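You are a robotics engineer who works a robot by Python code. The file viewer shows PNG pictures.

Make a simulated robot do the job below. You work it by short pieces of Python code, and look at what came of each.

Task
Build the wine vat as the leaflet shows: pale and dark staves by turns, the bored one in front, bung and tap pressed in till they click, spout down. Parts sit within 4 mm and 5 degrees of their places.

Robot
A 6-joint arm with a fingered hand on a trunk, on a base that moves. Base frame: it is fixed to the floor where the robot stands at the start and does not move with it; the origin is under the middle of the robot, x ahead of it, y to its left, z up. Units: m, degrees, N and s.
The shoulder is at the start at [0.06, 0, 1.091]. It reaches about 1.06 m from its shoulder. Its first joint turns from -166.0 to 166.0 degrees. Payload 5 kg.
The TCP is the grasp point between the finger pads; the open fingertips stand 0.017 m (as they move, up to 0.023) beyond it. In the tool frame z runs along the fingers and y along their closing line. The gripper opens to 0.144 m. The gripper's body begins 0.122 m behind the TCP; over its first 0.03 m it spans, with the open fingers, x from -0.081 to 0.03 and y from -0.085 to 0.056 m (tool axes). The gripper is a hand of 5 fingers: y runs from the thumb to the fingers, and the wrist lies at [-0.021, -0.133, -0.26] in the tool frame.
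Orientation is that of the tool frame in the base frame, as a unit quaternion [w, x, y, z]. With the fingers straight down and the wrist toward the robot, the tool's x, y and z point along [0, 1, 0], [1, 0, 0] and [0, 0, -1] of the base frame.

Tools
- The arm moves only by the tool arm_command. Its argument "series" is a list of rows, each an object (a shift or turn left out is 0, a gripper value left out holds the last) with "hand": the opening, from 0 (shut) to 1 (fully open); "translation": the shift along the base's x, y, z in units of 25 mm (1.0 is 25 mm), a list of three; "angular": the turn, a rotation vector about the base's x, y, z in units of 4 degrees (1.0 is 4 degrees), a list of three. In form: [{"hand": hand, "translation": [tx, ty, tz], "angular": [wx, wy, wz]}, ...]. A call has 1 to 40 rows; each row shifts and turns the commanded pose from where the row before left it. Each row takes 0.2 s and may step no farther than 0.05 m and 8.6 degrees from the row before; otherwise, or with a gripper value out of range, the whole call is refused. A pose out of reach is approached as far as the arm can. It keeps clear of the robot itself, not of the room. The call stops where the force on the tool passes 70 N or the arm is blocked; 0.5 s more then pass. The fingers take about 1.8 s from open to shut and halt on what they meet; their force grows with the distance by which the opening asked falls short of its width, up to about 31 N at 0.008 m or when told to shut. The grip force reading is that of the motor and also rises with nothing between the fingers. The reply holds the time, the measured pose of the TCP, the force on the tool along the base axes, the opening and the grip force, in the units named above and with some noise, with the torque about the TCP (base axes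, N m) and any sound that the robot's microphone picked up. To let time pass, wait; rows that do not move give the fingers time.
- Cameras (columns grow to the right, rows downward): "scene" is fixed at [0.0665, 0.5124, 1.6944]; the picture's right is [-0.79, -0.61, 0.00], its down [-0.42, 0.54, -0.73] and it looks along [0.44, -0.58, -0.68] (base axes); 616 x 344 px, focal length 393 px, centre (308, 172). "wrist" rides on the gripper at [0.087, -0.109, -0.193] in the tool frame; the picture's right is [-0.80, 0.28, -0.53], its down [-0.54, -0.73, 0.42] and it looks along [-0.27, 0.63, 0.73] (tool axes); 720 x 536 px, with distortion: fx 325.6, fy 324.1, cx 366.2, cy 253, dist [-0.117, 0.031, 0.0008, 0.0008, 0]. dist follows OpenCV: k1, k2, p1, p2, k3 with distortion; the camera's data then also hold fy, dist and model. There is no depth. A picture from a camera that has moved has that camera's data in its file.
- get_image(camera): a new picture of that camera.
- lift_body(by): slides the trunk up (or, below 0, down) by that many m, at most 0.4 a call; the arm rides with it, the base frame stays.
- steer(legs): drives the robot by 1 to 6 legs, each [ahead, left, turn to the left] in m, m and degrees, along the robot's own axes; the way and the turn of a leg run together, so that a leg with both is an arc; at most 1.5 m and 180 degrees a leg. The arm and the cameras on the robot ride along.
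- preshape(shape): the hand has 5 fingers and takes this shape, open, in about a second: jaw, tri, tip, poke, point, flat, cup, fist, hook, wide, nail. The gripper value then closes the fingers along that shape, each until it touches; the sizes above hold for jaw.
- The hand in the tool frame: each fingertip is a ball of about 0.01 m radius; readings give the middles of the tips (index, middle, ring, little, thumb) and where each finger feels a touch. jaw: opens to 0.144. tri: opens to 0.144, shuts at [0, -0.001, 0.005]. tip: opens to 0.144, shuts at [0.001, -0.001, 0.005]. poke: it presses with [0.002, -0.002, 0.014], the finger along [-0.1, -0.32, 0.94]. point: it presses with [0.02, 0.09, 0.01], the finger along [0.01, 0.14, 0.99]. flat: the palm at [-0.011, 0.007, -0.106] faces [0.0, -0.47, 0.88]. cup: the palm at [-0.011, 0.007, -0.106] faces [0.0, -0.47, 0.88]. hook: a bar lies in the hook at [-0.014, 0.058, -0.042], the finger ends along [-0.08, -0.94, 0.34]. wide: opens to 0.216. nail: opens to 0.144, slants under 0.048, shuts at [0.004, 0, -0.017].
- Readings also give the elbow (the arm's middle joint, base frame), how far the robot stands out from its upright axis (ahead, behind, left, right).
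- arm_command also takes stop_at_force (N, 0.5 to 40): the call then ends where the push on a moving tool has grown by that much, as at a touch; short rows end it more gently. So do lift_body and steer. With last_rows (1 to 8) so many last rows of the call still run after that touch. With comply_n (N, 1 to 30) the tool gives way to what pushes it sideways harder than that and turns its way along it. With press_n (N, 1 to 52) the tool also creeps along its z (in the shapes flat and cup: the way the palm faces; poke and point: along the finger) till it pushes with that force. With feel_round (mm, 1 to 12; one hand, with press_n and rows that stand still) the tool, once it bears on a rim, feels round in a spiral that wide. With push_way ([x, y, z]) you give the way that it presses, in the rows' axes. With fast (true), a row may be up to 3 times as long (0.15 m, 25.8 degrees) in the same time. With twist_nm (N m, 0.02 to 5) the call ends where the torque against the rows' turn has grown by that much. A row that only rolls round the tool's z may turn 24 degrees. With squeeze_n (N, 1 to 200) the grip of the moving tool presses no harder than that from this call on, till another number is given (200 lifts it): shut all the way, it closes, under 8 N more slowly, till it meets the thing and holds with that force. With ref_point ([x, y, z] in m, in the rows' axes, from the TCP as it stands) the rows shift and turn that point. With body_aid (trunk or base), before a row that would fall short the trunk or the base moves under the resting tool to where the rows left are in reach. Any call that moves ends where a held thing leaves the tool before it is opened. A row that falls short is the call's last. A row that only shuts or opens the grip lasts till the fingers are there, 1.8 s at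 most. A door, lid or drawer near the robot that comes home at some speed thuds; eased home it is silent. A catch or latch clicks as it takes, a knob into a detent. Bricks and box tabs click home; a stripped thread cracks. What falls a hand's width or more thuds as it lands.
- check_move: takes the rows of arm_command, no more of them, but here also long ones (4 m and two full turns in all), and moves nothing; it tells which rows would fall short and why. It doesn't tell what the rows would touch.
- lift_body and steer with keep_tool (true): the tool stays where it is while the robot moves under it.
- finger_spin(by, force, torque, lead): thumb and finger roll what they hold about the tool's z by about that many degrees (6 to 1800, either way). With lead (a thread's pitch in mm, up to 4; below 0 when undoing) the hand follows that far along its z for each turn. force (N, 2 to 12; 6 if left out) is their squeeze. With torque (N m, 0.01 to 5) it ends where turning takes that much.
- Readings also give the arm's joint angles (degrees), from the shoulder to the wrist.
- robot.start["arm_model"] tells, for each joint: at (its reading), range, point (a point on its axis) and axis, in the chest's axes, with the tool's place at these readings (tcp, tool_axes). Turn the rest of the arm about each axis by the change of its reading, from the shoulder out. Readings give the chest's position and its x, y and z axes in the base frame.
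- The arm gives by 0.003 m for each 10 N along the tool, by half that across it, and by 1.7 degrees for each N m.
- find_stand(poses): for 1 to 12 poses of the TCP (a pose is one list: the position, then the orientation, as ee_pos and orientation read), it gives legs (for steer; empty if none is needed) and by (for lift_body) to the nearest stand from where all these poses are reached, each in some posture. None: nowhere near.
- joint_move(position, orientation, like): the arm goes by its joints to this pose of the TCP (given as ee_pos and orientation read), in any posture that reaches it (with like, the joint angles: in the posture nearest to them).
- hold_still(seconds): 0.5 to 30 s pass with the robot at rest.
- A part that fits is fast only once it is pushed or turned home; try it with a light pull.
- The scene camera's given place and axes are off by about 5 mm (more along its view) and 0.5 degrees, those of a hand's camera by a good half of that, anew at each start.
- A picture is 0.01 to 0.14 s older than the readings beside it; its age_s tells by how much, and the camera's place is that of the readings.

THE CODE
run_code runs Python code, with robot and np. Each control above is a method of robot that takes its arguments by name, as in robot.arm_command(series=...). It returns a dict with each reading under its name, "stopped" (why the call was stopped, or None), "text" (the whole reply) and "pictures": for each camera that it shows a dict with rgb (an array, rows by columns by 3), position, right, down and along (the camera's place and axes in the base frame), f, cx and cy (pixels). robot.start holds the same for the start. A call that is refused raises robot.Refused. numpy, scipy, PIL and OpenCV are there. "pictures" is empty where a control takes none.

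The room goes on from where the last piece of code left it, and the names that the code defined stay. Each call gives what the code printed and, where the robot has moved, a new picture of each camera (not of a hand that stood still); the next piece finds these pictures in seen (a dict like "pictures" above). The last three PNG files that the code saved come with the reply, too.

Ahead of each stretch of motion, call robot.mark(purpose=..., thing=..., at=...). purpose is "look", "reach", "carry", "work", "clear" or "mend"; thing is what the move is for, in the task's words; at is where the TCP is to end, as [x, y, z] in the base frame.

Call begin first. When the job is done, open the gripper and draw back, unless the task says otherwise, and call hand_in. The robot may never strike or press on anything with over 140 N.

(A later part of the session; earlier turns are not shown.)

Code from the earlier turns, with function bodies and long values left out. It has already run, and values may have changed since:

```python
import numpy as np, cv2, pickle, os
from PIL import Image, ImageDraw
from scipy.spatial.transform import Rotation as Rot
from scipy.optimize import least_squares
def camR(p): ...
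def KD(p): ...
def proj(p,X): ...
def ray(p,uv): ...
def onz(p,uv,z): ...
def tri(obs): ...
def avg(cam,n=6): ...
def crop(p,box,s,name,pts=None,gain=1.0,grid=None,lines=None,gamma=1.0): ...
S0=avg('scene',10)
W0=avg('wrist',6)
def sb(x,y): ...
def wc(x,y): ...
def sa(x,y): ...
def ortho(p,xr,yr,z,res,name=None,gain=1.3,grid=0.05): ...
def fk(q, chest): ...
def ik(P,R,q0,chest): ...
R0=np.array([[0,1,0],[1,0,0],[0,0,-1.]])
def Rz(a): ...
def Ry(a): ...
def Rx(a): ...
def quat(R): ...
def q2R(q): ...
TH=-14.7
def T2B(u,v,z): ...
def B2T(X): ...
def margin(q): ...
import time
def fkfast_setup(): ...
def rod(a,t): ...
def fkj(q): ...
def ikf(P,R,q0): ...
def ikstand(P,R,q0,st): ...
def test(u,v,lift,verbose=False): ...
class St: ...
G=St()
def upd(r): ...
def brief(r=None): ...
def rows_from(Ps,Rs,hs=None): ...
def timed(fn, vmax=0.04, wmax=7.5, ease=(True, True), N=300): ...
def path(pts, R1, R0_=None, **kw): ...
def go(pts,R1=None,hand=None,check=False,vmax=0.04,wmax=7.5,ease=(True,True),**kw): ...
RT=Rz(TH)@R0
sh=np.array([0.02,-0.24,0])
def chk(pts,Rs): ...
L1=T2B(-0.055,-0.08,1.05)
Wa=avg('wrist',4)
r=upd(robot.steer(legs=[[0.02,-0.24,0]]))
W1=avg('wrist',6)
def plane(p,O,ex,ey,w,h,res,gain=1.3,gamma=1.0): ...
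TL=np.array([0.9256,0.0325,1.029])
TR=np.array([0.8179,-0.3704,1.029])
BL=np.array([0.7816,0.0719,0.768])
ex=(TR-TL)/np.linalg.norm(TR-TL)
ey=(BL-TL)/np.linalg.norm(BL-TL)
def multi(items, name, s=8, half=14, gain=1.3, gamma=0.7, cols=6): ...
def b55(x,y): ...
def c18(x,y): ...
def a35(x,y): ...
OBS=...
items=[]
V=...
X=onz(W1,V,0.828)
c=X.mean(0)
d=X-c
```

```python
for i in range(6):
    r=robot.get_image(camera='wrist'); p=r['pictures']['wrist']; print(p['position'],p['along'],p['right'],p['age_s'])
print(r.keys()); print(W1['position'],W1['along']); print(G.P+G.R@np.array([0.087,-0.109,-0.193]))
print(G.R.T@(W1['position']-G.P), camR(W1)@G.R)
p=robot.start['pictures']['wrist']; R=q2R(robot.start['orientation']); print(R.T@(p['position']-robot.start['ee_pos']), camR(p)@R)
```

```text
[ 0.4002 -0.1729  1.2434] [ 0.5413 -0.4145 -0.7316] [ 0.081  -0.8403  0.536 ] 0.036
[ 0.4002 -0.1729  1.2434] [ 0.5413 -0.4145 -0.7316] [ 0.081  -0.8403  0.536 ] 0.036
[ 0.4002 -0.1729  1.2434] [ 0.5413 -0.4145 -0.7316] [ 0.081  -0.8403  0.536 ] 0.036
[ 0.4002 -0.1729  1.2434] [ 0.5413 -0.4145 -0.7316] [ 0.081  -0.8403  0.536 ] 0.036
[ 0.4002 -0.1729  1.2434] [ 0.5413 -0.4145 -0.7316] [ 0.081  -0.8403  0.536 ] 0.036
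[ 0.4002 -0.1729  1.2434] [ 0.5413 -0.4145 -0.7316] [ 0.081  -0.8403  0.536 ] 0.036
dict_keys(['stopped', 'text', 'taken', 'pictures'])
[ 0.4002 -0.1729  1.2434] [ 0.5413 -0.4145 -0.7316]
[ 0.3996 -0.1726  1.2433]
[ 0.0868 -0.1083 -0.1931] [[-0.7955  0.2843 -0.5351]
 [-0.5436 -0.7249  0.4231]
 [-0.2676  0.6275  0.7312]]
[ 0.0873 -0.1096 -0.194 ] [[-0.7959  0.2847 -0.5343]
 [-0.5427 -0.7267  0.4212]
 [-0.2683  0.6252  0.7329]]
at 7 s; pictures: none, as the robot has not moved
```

```python
a=robot.get_image(camera='wrist')['pictures']['wrist']['rgb'].astype(float); b=robot.get_image(camera='wrist')['pictures']['wrist']['rgb'].astype(float); print(np.abs(a-b).mean())
from scipy.ndimage import map_coordinates, gaussian_filter
CAL={'w':np.zeros(6),'s':np.zeros(6)}
def cal(p,x=None):
    k='w' if 'dist' in p else 's'
    x=CAL[k] if x is None else x
    R=camR(p); q=dict(p)
    q['position']=np.array(p['position'])+R.T@x[:3]
    R2=Rot.from_rotvec(x[3:]).as_matrix()@R
    q['right'],q['down'],q['along']=R2
    return q
def chan(p,mode='g'):
    a=p['rgb'].astype(float)
    if mode=='g': return a.mean(2)
    if mode=='log': return 40*np.log(a.mean(2)+8)
    if mode=='y': return a[...,0]+a[...,1]-2*a[...,2]
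    if mode=='r': return a[...,0]-a[...,1]
    if mode=='rb': return a[...,0]-a[...,2]
def edges(img,uv,nrm,rad=3,sign=0,thr=2):
    # strongest gradient along normal; sign: +1 brighter along normal
    t=np.arange(-rad-1,rad+1.01,0.25)
    tg=np.c_[-nrm[:,1],nrm[:,0]]
    pr=0
    for o in (-1,0,1):
        U=uv[:,0,None]+nrm[:,0,None]*t+o*tg[:,0,None]; Vv=uv[:,1,None]+nrm[:,1,None]*t+o*tg[:,1,None]
        pr=pr+map_coordinates(img,[Vv,U],order=3,mode='nearest',prefilter=True)/3
    g=(pr[:,4:]-pr[:,:-4]); tt=t[2:-2]
    g=np.abs(g) if sign==0 else g*sign
    i=np.clip(g.argmax(1),1,len(tt)-2); r=np.arange(len(uv))
    y0,y1,y2=g[r,i-1],g[r,i],g[r,i+1]
    d=tt[i]+0.25*np.clip(0.5*(y0-y2)/(y0-2*y1+y2-1e-9),-1,1)
    H,W=img.shape
    ok=(y1>thr)&(np.abs(d)<rad)&(uv[:,0]>4)&(uv[:,0]<W-5)&(uv[:,1]>4)&(uv[:,1]<H-5)
    return uv+nrm*d[:,None],ok,y1
def gon(x,ks=range(14),n=5):
    # x: cx,cy,z,apothem,heading(deg) -> points, outward dirs, tangents
    P=[];N=[];Tn=[]
    for k in ks:
        R=Rz(x[4]+k*360/14); nn=-R[:,0]; tt=R[:,1]
        for s in np.linspace(-0.7,0.7,n):
            P.append(np.array([x[0],x[1],x[2]])+nn*x[3]+tt*s*x[3]*np.tan(np.pi/14));N.append(nn);Tn.append(tt)
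    return np.array(P),np.array(N),np.array(Tn)
def imnorm(p,P,N,Tn):
    uv=proj(p,P); t=proj(p,P+Tn*1e-3)-uv; t/=np.linalg.norm(t,axis=1)[:,None]
    n=np.c_[t[:,1],-t[:,0]]; s=np.sign(((proj(p,P+N*1e-3)-uv)*n).sum(1)); return uv,n*s[:,None]
x=np.array([0.5594,-0.2282,0.828,0.0818,-14.7])
def gl(p,x):
    return [proj(p,np.array([np.array(x[:3])+Rz(x[4]+(k+.5)*360/14)[:,0]*x[3]/np.cos(np.pi/14) for k in range(15)]))]
crop(W0,(215,55,345,175),8,'a.png',gain=1.3,gamma=0.6,lines=gl(W0,x))
crop(S0,(285,150,375,240),11,'b.png',gain=1.3,gamma=0.6,lines=gl(S0,x))
crop(Wa,(295,260,425,400),7,'c.png',gain=1.3,gamma=0.6,lines=gl(Wa,x))
```

```text
8.475178793532338
at 7 s; pictures: a.png, b.png, c.png
```

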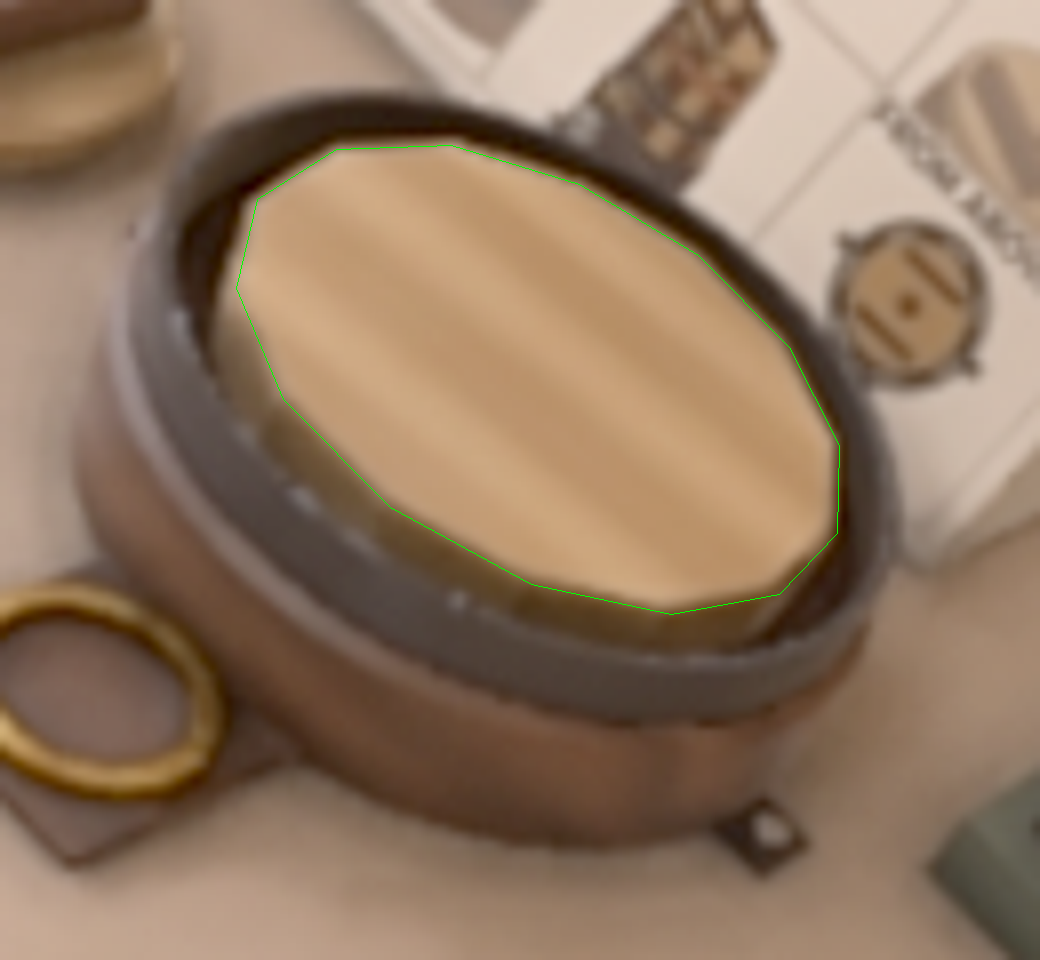

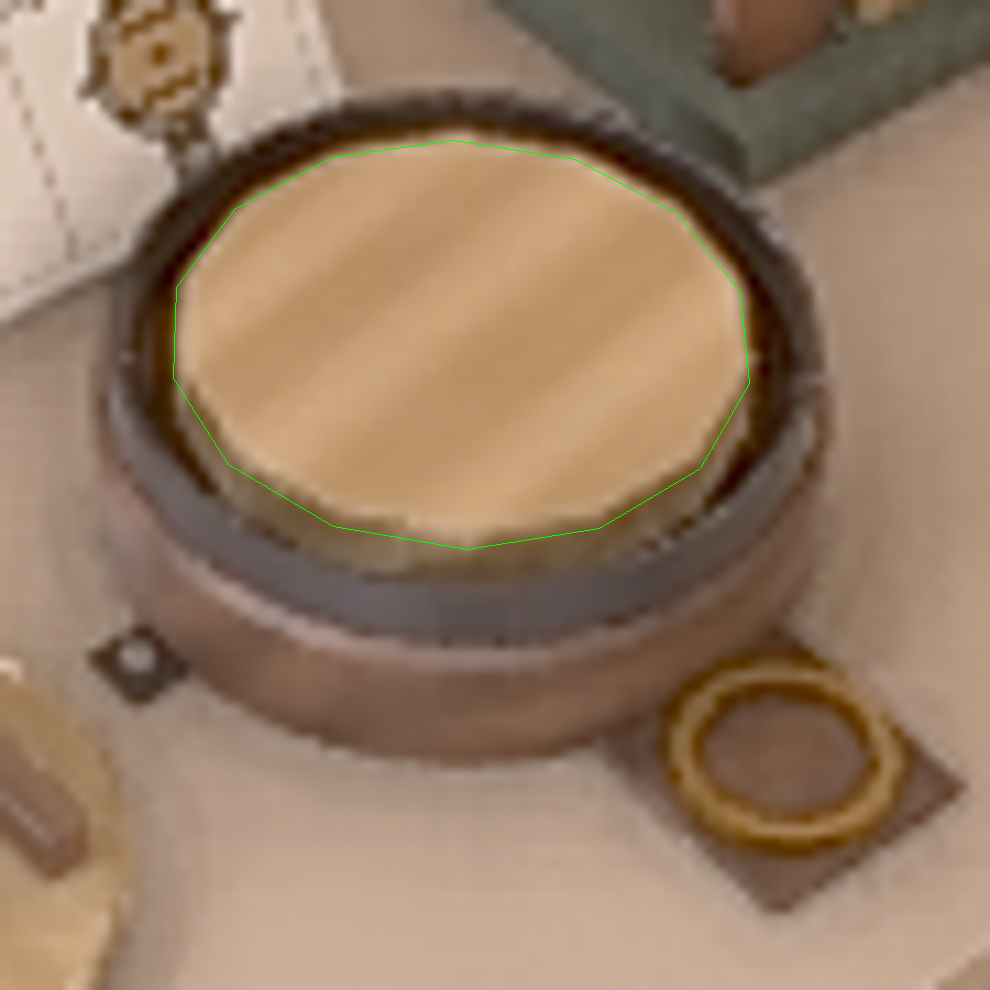

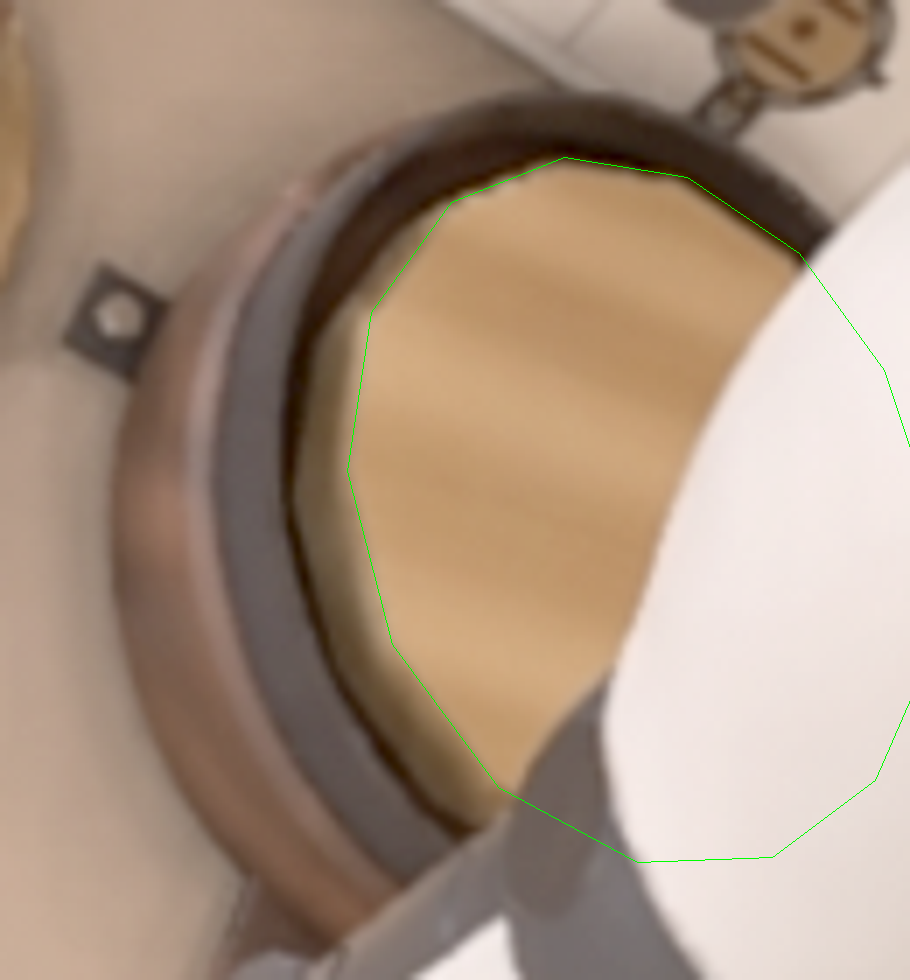

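```python
crop(S0,(322,60,434,170),12,'a.png',gain=1.3,gamma=0.7,grid=10)
crop(W0,(325,85,485,225),9,'b.png',gain=1.3,gamma=0.7,grid=10)
```

```text
at 7 s; pictures: a.png, b.png
```

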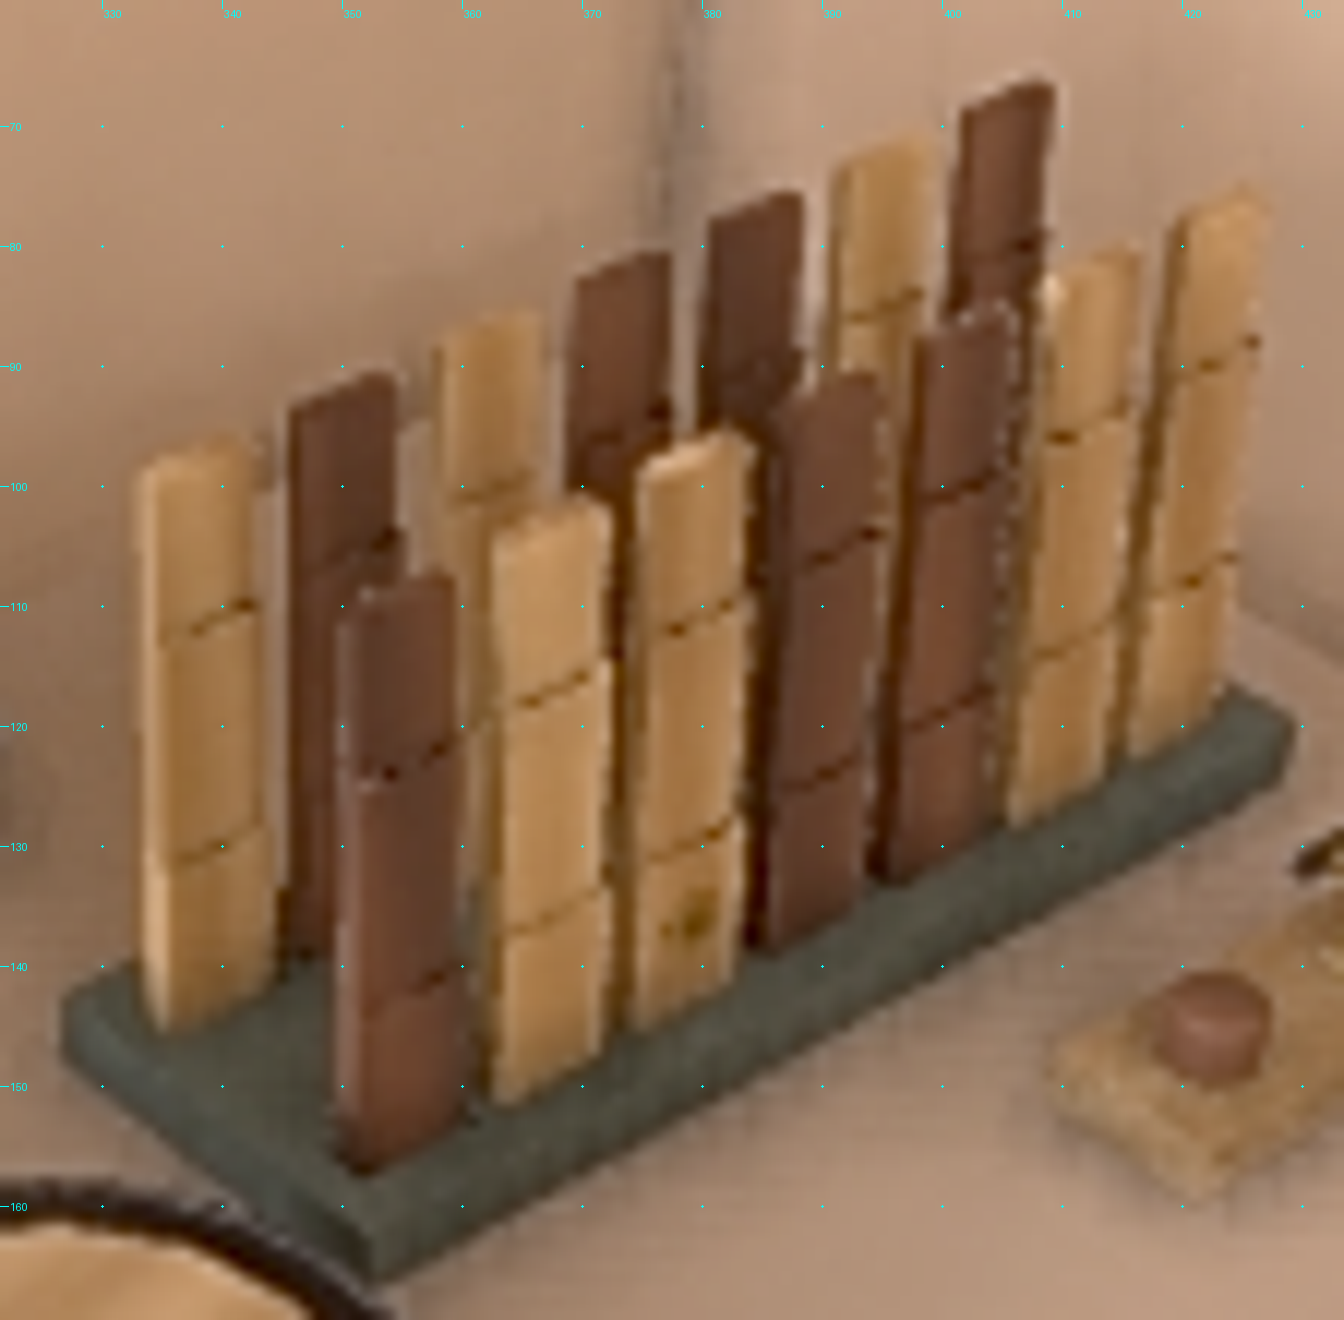

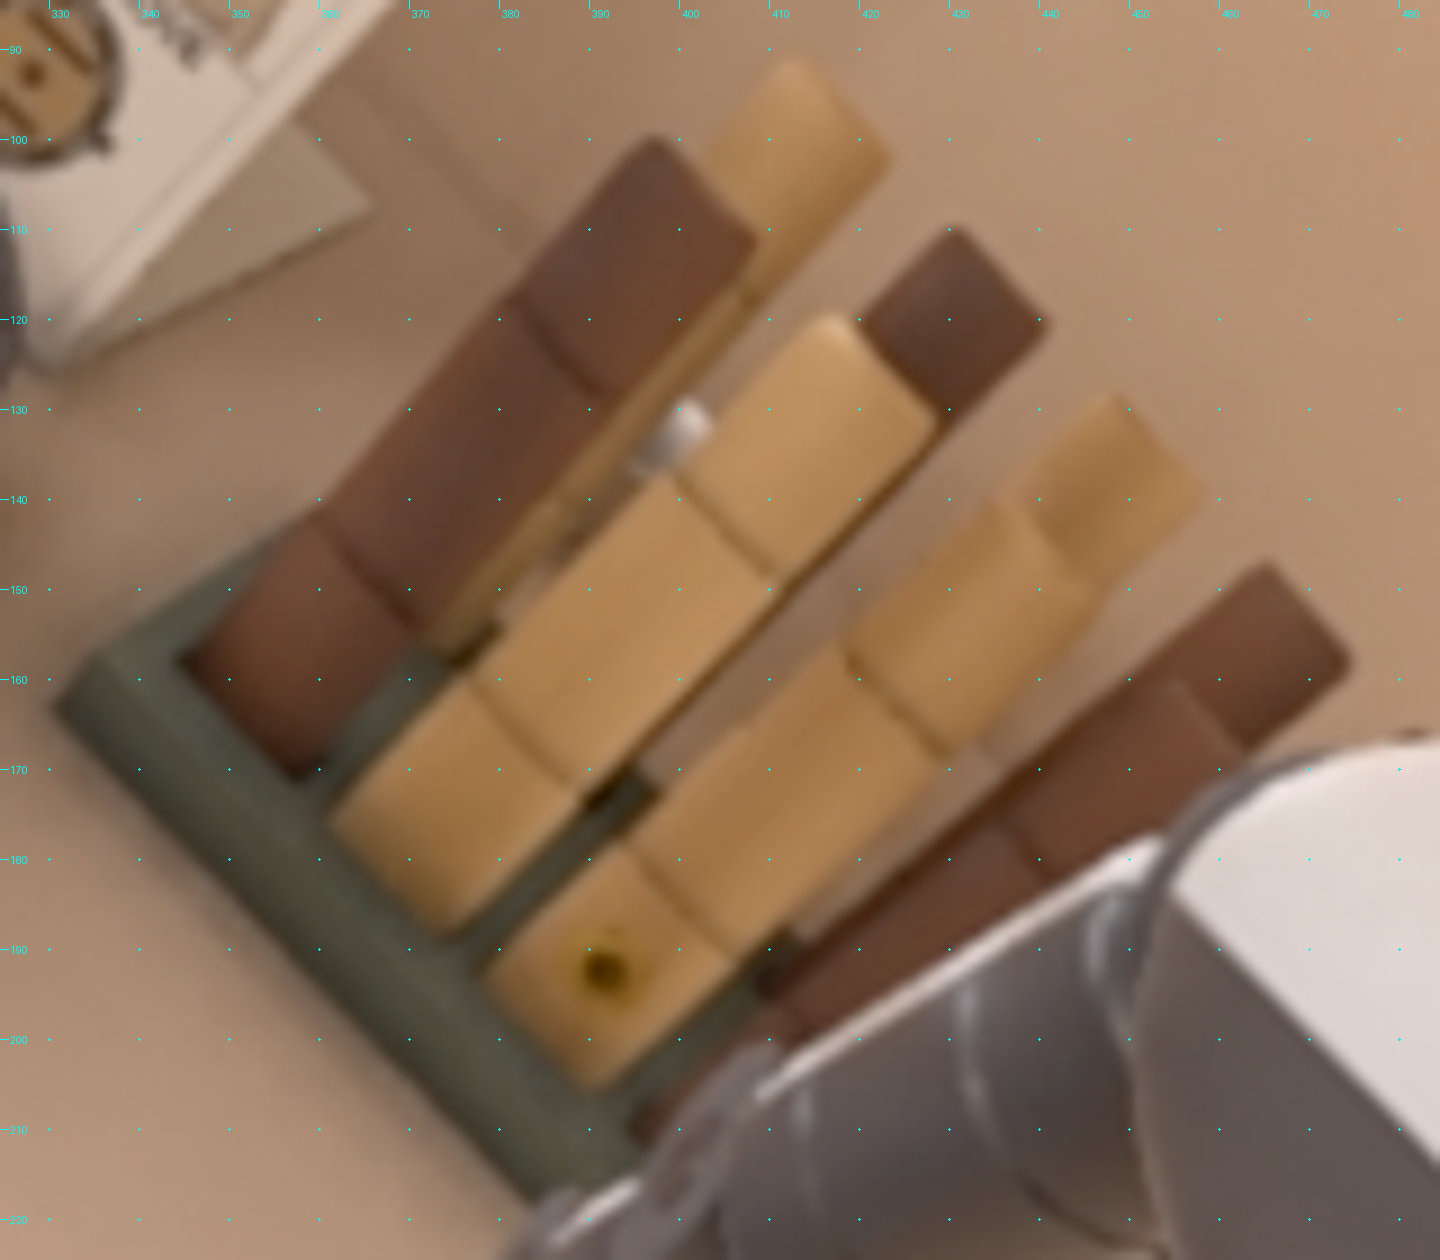

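```python
def s12(x,y): return (322+x/12-.5,60+y/12-.5)
def w9(x,y): return (325+x/9-.5,85+y/9-.5)
C=np.array([0.5594,-0.2282,0])
L={'F0 topRback':((448,568),(760,235)),'F0 topLback':((338,600),(655,130)),'F0 ledge2':((405,765),(555,352)),'F0 ledge1':((412,990),(365,578)),'F0 foot':((410,1150),(245,722)),
'F1 ledge2':((552,692),(725,532)),'F1 ledge1':((550,922),(520,738)),'F1 foot':((550,1085),(385,880)),'F1 topR':((605,490),(938,418)),
'F2 ledge2':((692,622),(890,708)),'F2 ledge1':((690,845),(680,905)),'F2 foot':((688,1012),(535,1035)),'F2 bore':((690,922),(604,970)),
'B1 topR':((392,368),(1050,322)),'B1 topL':((288,400),(957,224)),'B3 topR':((670,250),(1354,660)),'B3 topL':((575,280),(1267,558))}
for k,(a,b) in L.items():
    X,e=tri([(S0,s12(*a)),(W0,w9(*b))]); print(k,B2T(X),e)
tops={'F':[(393,588),(550,508),(692,443),(828,385),(960,322),(1090,260),(1218,200)],'B':[(195,452),(340,388),(485,328),(622,268),(755,207),(882,153),(1005,97)]}
for k,v in tops.items():
    print(k); print(B2T(onz(S0,[s12(*a) for a in v],0.971)))
```

```text
F0 topRback [ 0.085  -0.2033  0.9716] [array([-0. ,  0.5]), array([ 0.8, -0.4])]
F0 topLback [ 0.0923 -0.1698  0.9692] [array([-0. ,  1.1]), array([ 1.6, -0.8])]
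F0 ledge2 [ 0.0772 -0.1861  0.9186] [array([0. , 0.4]), array([ 0.5, -0.3])]
F0 ledge1 [ 0.0666 -0.1875  0.8443] [array([0.1, 0.5]), array([ 0.7, -0.4])]
F0 foot [ 0.0611 -0.1877  0.789 ] [array([0. , 0.2]), array([ 0.2, -0.1])]
F1 ledge2 [ 0.0778 -0.2433  0.9179] [array([0. , 0.4]), array([ 0.6, -0.3])]
F1 ledge1 [ 0.0664 -0.2421  0.8438] [array([0. , 0.3]), array([ 0.4, -0.2])]
F1 foot [ 0.0582 -0.2421  0.7879] [array([0. , 0.1]), array([ 0.2, -0.1])]
F1 topR [ 0.0828 -0.2602  0.9742] [array([-0. ,  0.7]), array([ 1.1, -0.5])]
F2 ledge2 [ 0.0782 -0.2996  0.9175] [array([-0. ,  0.4]), array([ 0.7, -0.3])]
F2 ledge1 [ 0.0662 -0.2995  0.8445] [array([0. , 0.5]), array([ 0.7, -0.3])]
F2 foot [ 0.056  -0.2979  0.7896] [array([0. , 0.1]), array([ 0.2, -0.1])]
F2 bore [ 0.0605 -0.2984  0.8188] [array([0.1, 0.6]), array([ 0.9, -0.5])]
B1 topR [ 0.1687 -0.2599  0.9718] [array([-0.1,  0.7]), array([ 1. , -0.4])]
B1 topL [ 0.1763 -0.2268  0.9692] [array([-0.1,  0.9]), array([ 1.3, -0.6])]
B3 topR [ 0.1678 -0.3716  0.9709] [array([-0.1,  0.6]), array([ 1. , -0.4])]
B3 topL [ 0.1744 -0.3389  0.9693] [array([-0.1,  0.7]), array([ 1. , -0.4])]
F
[[ 0.0901 -0.1877  0.971 ]
 [ 0.0922 -0.2488  0.971 ]
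 [ 0.0914 -0.3037  0.971 ]
 [ 0.0891 -0.3566  0.971 ]
 [ 0.0893 -0.4124  0.971 ]
 [ 0.0895 -0.4695  0.971 ]
 [ 0.0893 -0.5272  0.971 ]]
B
[[ 0.1742 -0.1899  0.971 ]
 [ 0.1741 -0.2449  0.971 ]
 [ 0.1723 -0.3005  0.971 ]
 [ 0.172  -0.3562  0.971 ]
 [ 0.1728 -0.4133  0.971 ]
 [ 0.1717 -0.468   0.971 ]
 [ 0.1723 -0.5246  0.971 ]]
at 7 s; pictures: none, as the robot has not moved
```

```python
def RH(yaw=0,lean=0,roll=0): return Rz(TH+yaw)@Ry(lean)@Rx(roll)@R0
Rg=RH(0,7)
Pg=T2B(0.0865,-0.300,0.952)
pre=Pg-Rg[:,2]*0.06
robot.mark(purpose='reach',thing='bored stave',at=Pg.tolist())
go([T2B(0.04,-0.22,1.05),pre],Rg,hand=0.28)
print(G.r['fingertips'])
W2=avg('wrist',6); S2=avg('scene',4)
crop(W2,(180,120,520,460),4,'a.png',gain=1.3,gamma=0.8,grid=20)
```

```text
t 9.7 stop None P [0.5737, -0.5423, 1.0118] T [ 0.0935 -0.3002  1.0118] F [-0.3, 0.8, 0.0] M [0.01, 0.0, -0.03] w 0.0415 ff 0.2 q [37.6, 10.6, 0.0, 105.4, 7.6, 43.3, -46.4]
    {"joints allow a turn about the tool's z of": [150.0, -100.0]}
   err mm [-0.3 -0.1  0.2] deg [-0.03 -0.21  0.05] rows 10
[[0.0112, 0.0284, 0.0053], [-0.0128, 0.0296, 0.0056], [-0.0347, -0.0098, -0.0791], [-0.0521, -0.0111, -0.0873], [-0.0002, -0.0314, 0.0036]]
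at 10 s; pictures: scene, wrist, a.png
```

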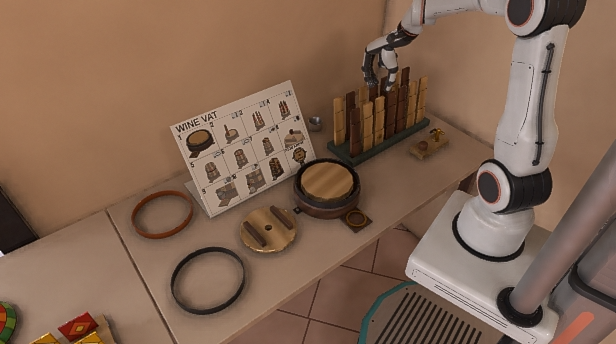

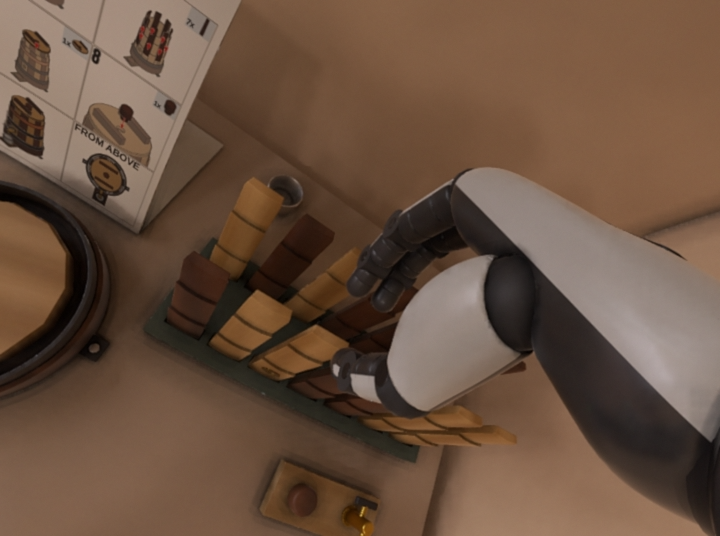

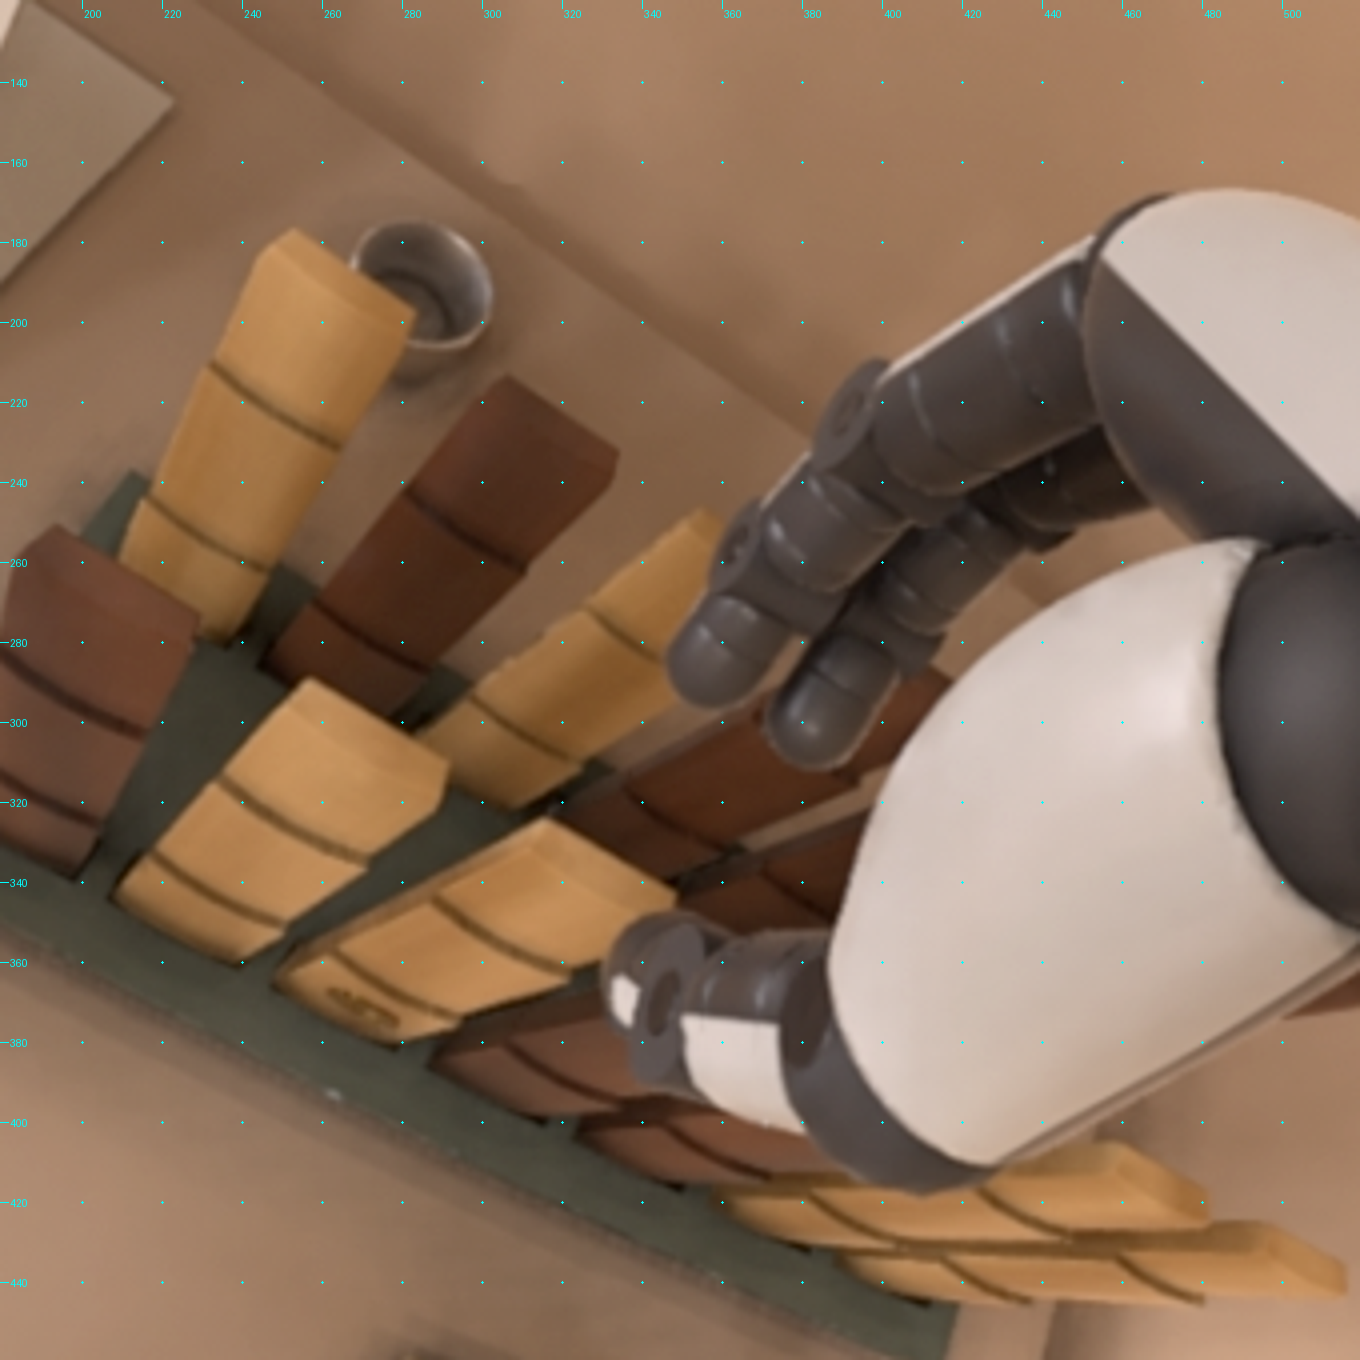

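```python
F2tips=np.array(G.r['fingertips']); P2=G.P.copy(); R2=G.R.copy()
RC=camR(W1)@q2R([0.0,0.789,0.614,-0.001])
def toolcam(p,P,R):
    q=dict(p); q['position']=R.T@(p['position']-P); q['right'],q['down'],q['along']=camR(p)@R; return q
tc=toolcam(W2,P2,R2); print(tc['position'],camR(tc))
uv=proj(tc,F2tips); print(uv)
def ballc(p,X,r):
    d=X-p['position']; D=np.linalg.norm(d); d/=D; a=np.cross(d,[0,0,1]);a/=np.linalg.norm(a);b=np.cross(d,a)
    return proj(p,[X+r*(np.cos(t)*a+np.sin(t)*b) for t in np.linspace(0,2*np.pi,40)])
crop(W2,(320,255,420,405),8,'a.png',gain=1.3,gamma=0.7,grid=10,lines=[ballc(tc,F2tips[i],0.0095) for i in (0,1,4)])
crop(W2,(160,170,360,390),6.5,'b.png',gain=1.3,gamma=0.8,grid=10)
```

```text
[ 0.0865 -0.1106 -0.1934] [[-0.7954  0.2848 -0.535 ]
 [-0.5438 -0.725   0.4226]
 [-0.2675  0.6271  0.7316]]
[[357.4098 283.9354]
 [381.7421 298.3255]
 [480.1617 325.9771]
 [512.1586 338.4036]
 [345.666  360.6194]]
at 10 s; pictures: a.png, b.png
```

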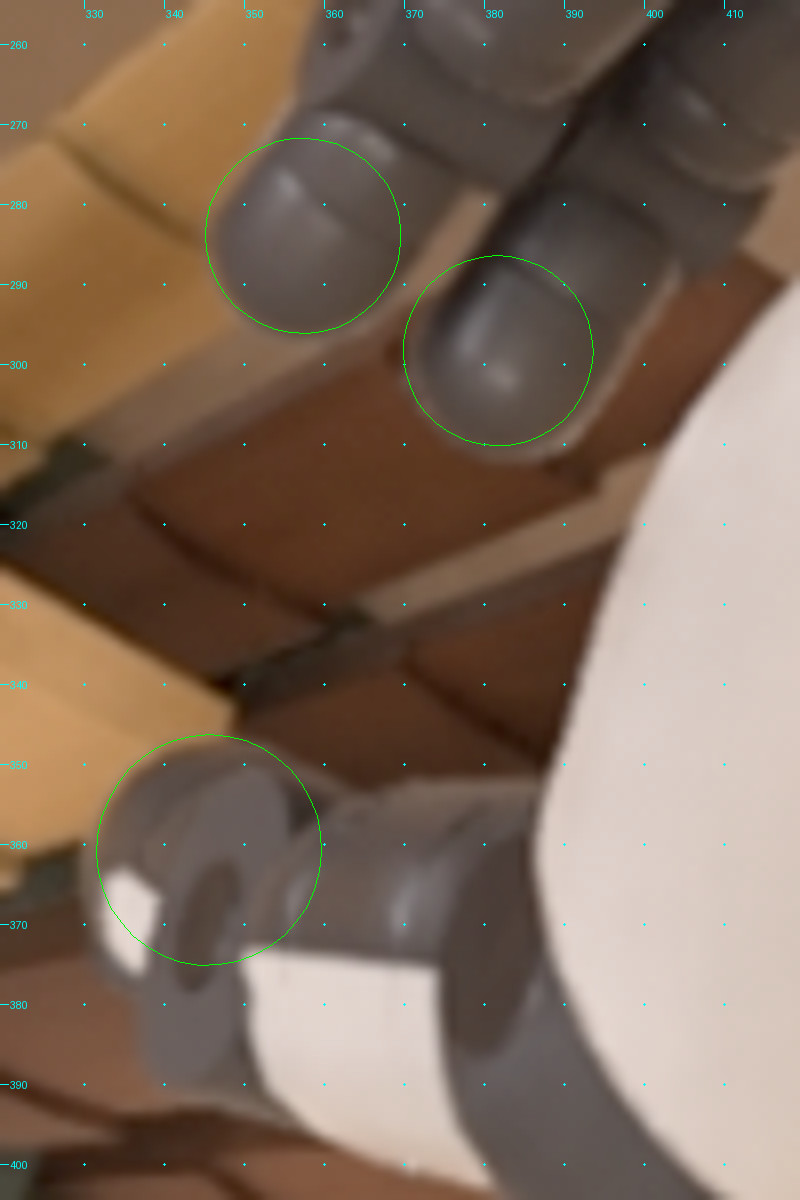

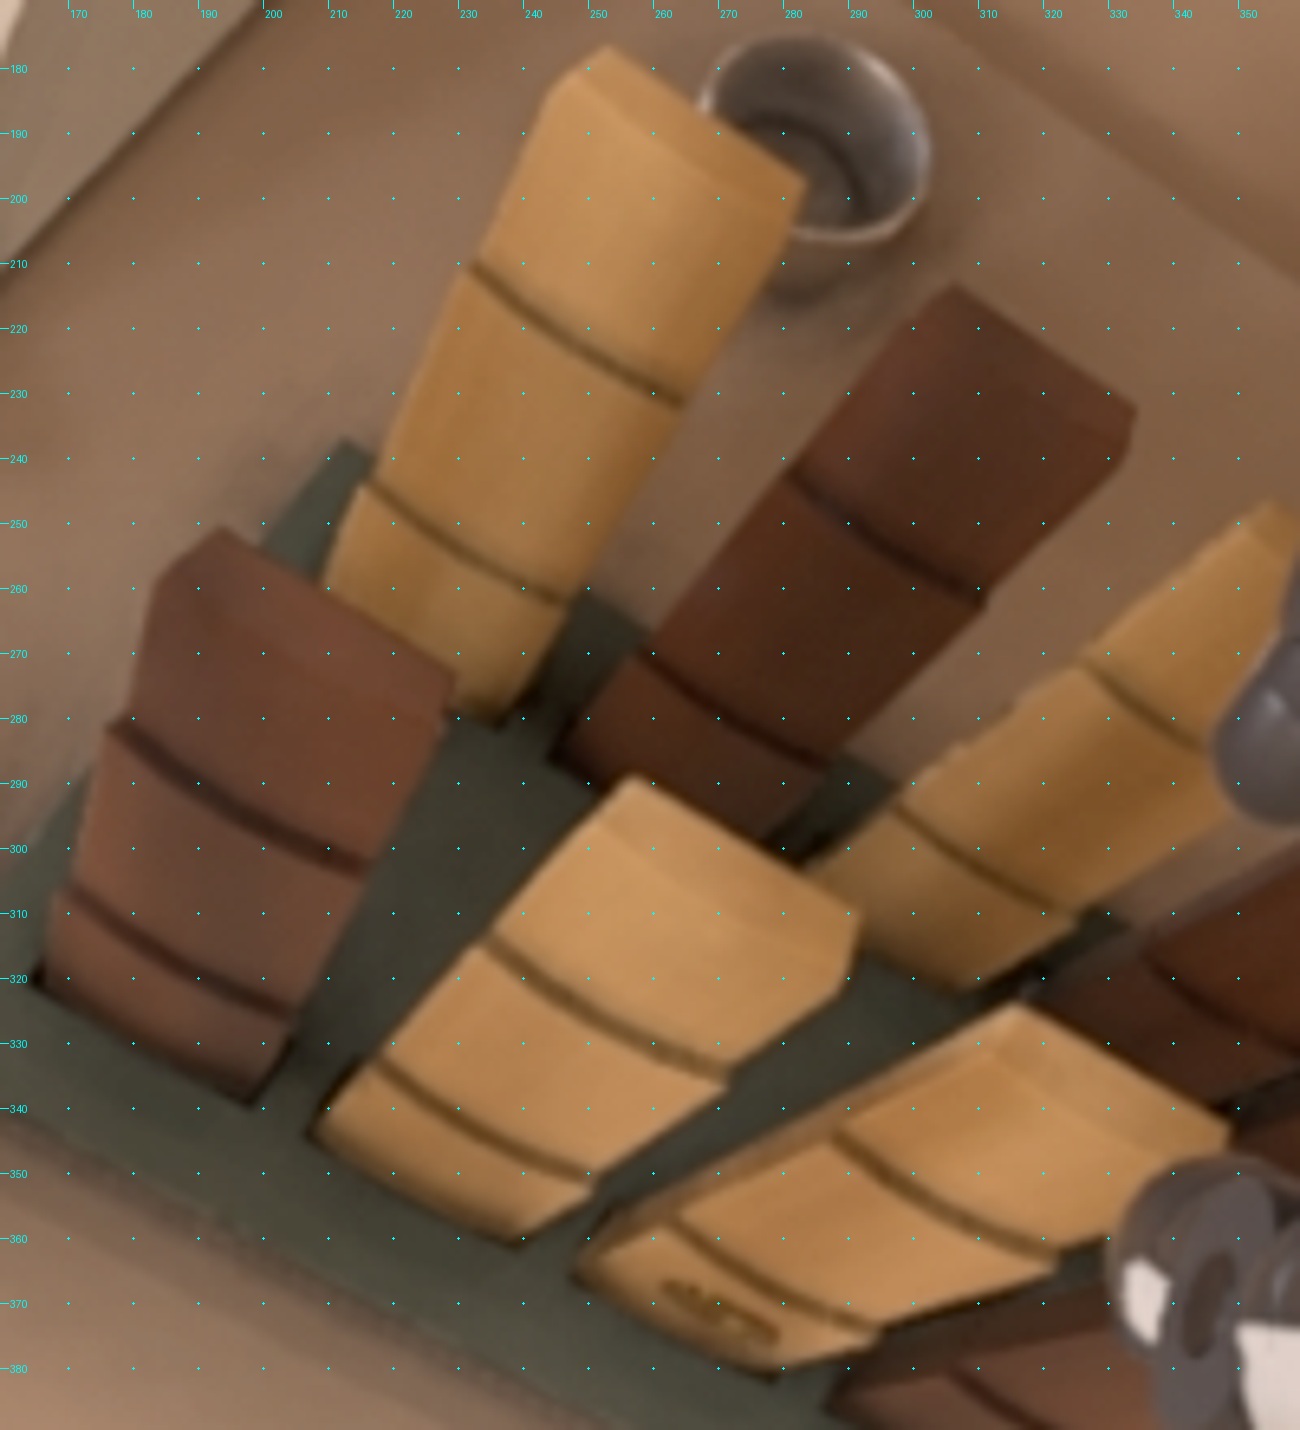

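```python
def w65(x,y): return (160+x/6.5-.5,170+y/6.5-.5)
def w4(x,y): return (180+x/4-.5,120+y/4-.5)
multi([(W2,(139.5,234),'leafBR'),(W1,(310,268.5),'leafBR'),(W0,(331,125),'leafBR'),(W2,(94,347.5),'screwR'),(W2,w4(177,101),'foot'),(W0,w9(375,207),'foot'),(W2,(105,175),'dot'),(W1,b55(1004,67),'dot'),(W0,w9(32,73),'dot'),(S0,sa(1117,679),'dot'),(W2,(143.5,330),'rack'),(W1,a35(793,1185),'rack'),(W0,w9(50,707),'rack'),(S0,s12(375,1287),'rack')],'a.png',s=8,half=12,cols=7)
OBS.update({
 'B0L':[(W2,w65(608,43)),(W0,w9(793,55))],
 'B0R':[(W2,w65(810,182)),(W0,w9(893,155))],
 'B1L':[(W2,w65(953,281)),(W0,w9(957,224))],
 'B1R':[(W2,w65(1139,408)),(W0,w9(1050,322)),(S0,s12(385,368))],
 'F0L':[(W2,w65(222,525)),(W0,w9(655,130))],
 'F0R':[(W2,w65(457,677)),(W0,w9(760,235))],
 'F1L':[(W2,w65(630,773)),(W0,w9(835,310))],
 'F1R':[(W2,w65(862,908)),(W0,w9(938,418))],
 'lfoot':[(W2,w4(177,101)),(W0,w9(375,207))],
})
for k,o in OBS.items():
    X,e=tri(o); print(k,B2T(X),np.array(e).ravel())
print(B2T(onz(W2,[w65(1017,998),w65(1233,1128),w65(1000,1060)],0.972)))
```

```text
trayL [-0.1773  0.0346  0.7672] [-0.2  0.2  0.7 -0.2 -0.4  0.9]
trayR [-0.1769 -0.0364  0.7669] [ 0.   0.5  1.  -0.5 -0.2  0.7]
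leafTR [ 0.285  -0.0714  1.0286] [ 0.1  0.6  0.5 -0.1  0.3 -0.6]
leafTL [0.2874 0.3487 1.0285] [-0.1  0.7  1.2 -0.6]
leafBL [0.136  0.3478 0.7702] [-0.2  0.1 -0.5  0.7  2.1 -0.2 -1.9 -1. ]
screwL [-0.0004  0.1185  0.77  ] [-0.1  0.5  1.5 -0.3 -0.7 -0. ]
screwR [-0.0003 -0.1171  0.7674] [ 0.5  0.  -0.7  0.2]
lidhole [-0.0129  0.2337  0.7819] [ 0.1  0.8  0.6  0.1  1.5 -0.2 -1.8 -0.6]
ring [-0.1429  0.      0.7755] [-0.   0.4  1.1 -0.3 -0.7  0.7]
B0L [ 0.1741 -0.1704  0.9663] [-2.1 -1.3  0.6  0.7]
B0R [ 0.1728 -0.204   0.9679] [-1.1 -0.5  0.4  0.3]
B1L [ 0.1723 -0.2273  0.9681] [-1.5 -0.6  0.5  0.4]
B1R [ 0.1711 -0.2598  0.9707] [ 0.  -0.3  0.9 -0.4  0.   0.7]
F0L [ 0.0887 -0.1711  0.9672] [-2.6 -1.4  0.7  0.8]
F0R [ 0.0873 -0.2035  0.9689] [-1.5 -0.7  0.4  0.4]
F1L [ 0.0881 -0.2266  0.9692] [-0.9 -0.4  0.3  0.2]
F1R [ 0.0885 -0.2593  0.9691] [-0.2 -0.1  0.1  0.1]
lfoot [ 0.3264 -0.0722  0.7661] [-0.7 -0.5  0.3  0.4]
[[ 0.0876 -0.2812  0.972 ]
 [ 0.087  -0.3143  0.972 ]
 [ 0.0798 -0.2827  0.972 ]]
at 10 s; pictures: a.png
```

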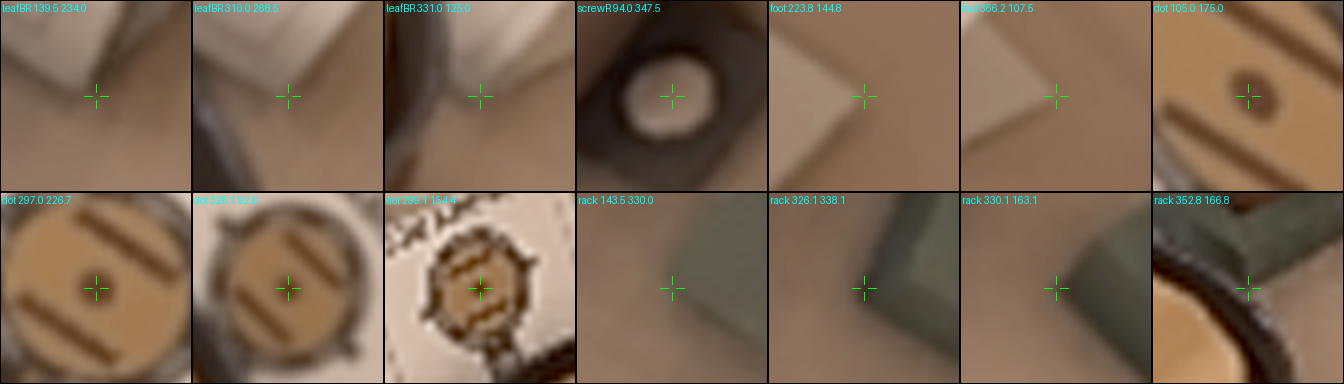

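```python
OBS['screwR'].append((W2,(93.7,347.5)))
OBS['dot']=[(W2,(105.7,174.8)),(W1,b55(1004,67)),(W0,w9(32,73)),(S0,sa(1117,679))]
TL=np.array([0.9259,0.0362,1.0285]);TR=np.array([0.8169,-0.3696,1.0286]);BL=np.array([0.7792,0.0737,0.7702])
ex=(TR-TL)/np.linalg.norm(TR-TL); ey=(BL-TL); ey-=ex*(ey@ex); ey/=np.linalg.norm(ey)
HANDMASK=np.zeros((536,720),np.uint8)
cv2.fillPoly(HANDMASK,[np.array([(330,270),(360,220),(450,160),(560,165),(720,240),(720,536),(640,536),(520,390),(420,440),(330,480),(290,460),(310,380)])],1)
def leafties(p,ref=W1,res=0.0006):
    A=np.array(plane(cal(ref),TL,ex,ey,0.42,0.30,res,gain=1).convert('L'),np.float32); B=np.array(plane(cal(p),TL,ex,ey,0.42,0.30,res,gain=1).convert('L'),np.float32)
    A=cv2.GaussianBlur(A,(0,0),1.5);B=cv2.GaussianBlur(B,(0,0),1.5)
    out={}
    for i in range(4):
        for j in range(3):
            cx=int((0.058+0.1005*i)/res); cy=int((0.082+0.087*j)/res); h=int(0.028/res); m=16
            Q=lambda x,y: TL+ex*x*res+ey*y*res
            cs=np.array([Q(cx+a*(h+5),cy+b*(h+5)) for a in (-1,0,1) for b in (-1,0,1)])
            good=True
            for pp in (p,ref):
                if ((cs-pp['position'])@pp['along']).min()<0.1: good=False;break
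                uv=proj(pp,cs);H,W=pp['rgb'].shape[:2]
                if (uv<3).any() or (uv[:,0]>W-4).any() or (uv[:,1]>H-4).any(): good=False;break
                if 'dist' in pp and HANDMASK[uv[:,1].astype(int),uv[:,0].astype(int)].any(): good=False
            if not good: continue
            t=A[cy-h:cy+h+1,cx-h:cx+h+1]; s=B[cy-h-m:cy+h+m+1,cx-h-m:cx+h+m+1]
            c=cv2.matchTemplate(s,t,cv2.TM_CCOEFF_NORMED); y,x=np.unravel_index(c.argmax(),c.shape)
            if c.max()<0.9 or min(x,y)<1 or max(x,y)>2*m-1: continue
            dx=0.5*(c[y,x-1]-c[y,x+1])/(c[y,x-1]-2*c[y,x]+c[y,x+1]); dy=0.5*(c[y-1,x]-c[y+1,x])/(c[y-1,x]-2*c[y,x]+c[y+1,x])
            out['leaf%d%d'%(i,j)]=(proj(cal(ref),Q(cx,cy))[0],proj(cal(p),Q(cx+x-m+dx,cy+y-m+dy))[0])
    return out
def addleaf(p):
    o=leafties(p)
    for k,(a,b) in o.items():
        if k not in OBS: OBS[k]=[(W1,a)]
        OBS[k]=[x for x in OBS[k] if x[0] is not p]+[(p,b)]
    return len(o)
print([addleaf(p) for p in (S0,W0,Wa,W2)])
TIPOBS=[(tc,F2tips[0],np.array([358.0,284.5])),(tc,F2tips[1],np.array([382.9,300.2]))]
STAND={id(W0):0,id(Wa):0}
def bundle(verbose=True):
    pics=[];
    for o in OBS.values():
        for p,_ in o:
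            if not any(p is q for q in pics): pics.append(p)
    keys=[k for k in OBS if len(OBS[k])>1]; X0=np.array([tri([(cal(p),uv) for p,uv in OBS[k]])[0] for k in keys])
    n=len(pics); per=[[(i,uv,(0.3 if k.startswith('leaf') and k[4].isdigit() or k=='dot' else 0.8)) for i,k in enumerate(keys) for q,uv in OBS[k] if q is p] for p in pics]
    def cams(x):
        out=[]
        for j,p in enumerate(pics):
            if 'dist' in p:
                q=cal(cal(p,x[:6]),x[15+6*j:21+6*j])
                if id(p) in STAND:
                    R=Rz(np.degrees(x[14])); q['position']=R@q['position']+np.r_[x[12:14],0]
                    for k in ('right','down','along'): q[k]=R@q[k]
            else: q=cal(p,x[6:12])
            out.append(q)
        return out
    sig=np.r_[[.003]*3,[.005]*3,[.005]*3,[.009]*3,.001,.001,.001,np.tile([.0005]*3+[.001]*3,n)]
    def f(x):
        X=x[len(sig):].reshape(-1,3); r=[x[:len(sig)]/sig]
        for q,o in zip(cams(x),per):
            r.append(((proj(q,X[[a[0] for a in o]])-np.array([a[1] for a in o]))/np.array([a[2] for a in o])[:,None]).ravel())
        for t,Xt,uv in TIPOBS: r.append((proj(cal(t,x[:6]),Xt)[0]-uv)/0.8)
        return np.concatenate(r)
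    s=least_squares(f,np.r_[CAL['w'],CAL['s'],np.zeros(len(sig)-12),X0.ravel()],x_scale=0.001,loss='soft_l1',f_scale=2,max_nfev=15)
    x=s.x; CAL['w']=x[:6];CAL['s']=x[6:12]
    sd=np.sqrt(np.diag(np.linalg.inv(s.jac.T@s.jac)))
    X=dict(zip(keys,x[len(sig):].reshape(-1,3)))
    if verbose:
        print('w',x[:3]*1e3,np.degrees(x[3:6]),'sd',sd[:3]*1e3,np.degrees(sd[3:6])); print('s',x[6:9]*1e3,np.degrees(x[9:12])); print('stand',x[12:15]*1e3,'rms',np.sqrt(np.mean(s.fun[len(sig):]**2)))
    return X
t=time.time(); XB=bundle(); print(time.time()-t)
for k,v in XB.items(): print(k,B2T(v))
print(B2T(onz(cal(W2),[w65(1017,998),w65(1233,1128),w65(1000,1060)],0.97)))
```

```text
[11, 4, 5, 2]
w [-0.3056 -1.9489 -0.0449] [ 0.2226  0.0799 -0.0431] sd [0.7983 0.8131 2.4879] [0.1355 0.1472 0.1267]
s [ 0.6136  0.0802 -0.6033] [ 0.1842  0.0941 -0.1496]
stand [ 0.2809 -0.7759 -0.4036] rms 0.2782606791944957
2.8510777950286865
trayL [-0.1776  0.0364  0.7638]
trayR [-0.1775 -0.035   0.7632]
leafTR [ 0.2868 -0.0716  1.0249]
leafTL [0.2912 0.3491 1.025 ]
leafBL [0.1387 0.3497 0.7652]
screwL [-0.0001  0.1196  0.7668]
screwR [-0.0011 -0.1169  0.7659]
lidhole [-0.0119  0.235   0.7783]
ring [-0.143   0.0014  0.7717]
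B0L [ 0.1777 -0.1704  0.9628]
B0R [ 0.1764 -0.2037  0.9642]
B1L [ 0.176  -0.2276  0.9644]
B1R [ 0.1751 -0.2598  0.9654]
F0L [ 0.0909 -0.1711  0.9646]
F0R [ 0.0894 -0.2031  0.9661]
F1L [ 0.0901 -0.2261  0.9663]
F1R [ 0.0904 -0.2589  0.9661]
lfoot [ 0.3302 -0.0712  0.761 ]
dot [ 0.1622 -0.0122  0.8121]
leaf01 [0.204  0.2942 0.8799]
leaf02 [0.1599 0.2951 0.8036]
leaf10 [0.247  0.192  0.9557]
leaf11 [0.203  0.1926 0.8799]
leaf12 [0.1591 0.1935 0.8037]
leaf20 [0.2466 0.0914 0.9553]
leaf21 [0.2025 0.0919 0.8797]
leaf22 [0.1584 0.0924 0.8035]
leaf30 [ 0.2462 -0.01    0.955 ]
leaf31 [ 0.2015 -0.0096  0.8797]
leaf32 [ 0.1574 -0.0092  0.8035]
[[ 0.0887 -0.2807  0.97  ]
 [ 0.088  -0.314   0.97  ]
 [ 0.0808 -0.2821  0.97  ]]
at 10 s; pictures: none, as the robot has not moved
```

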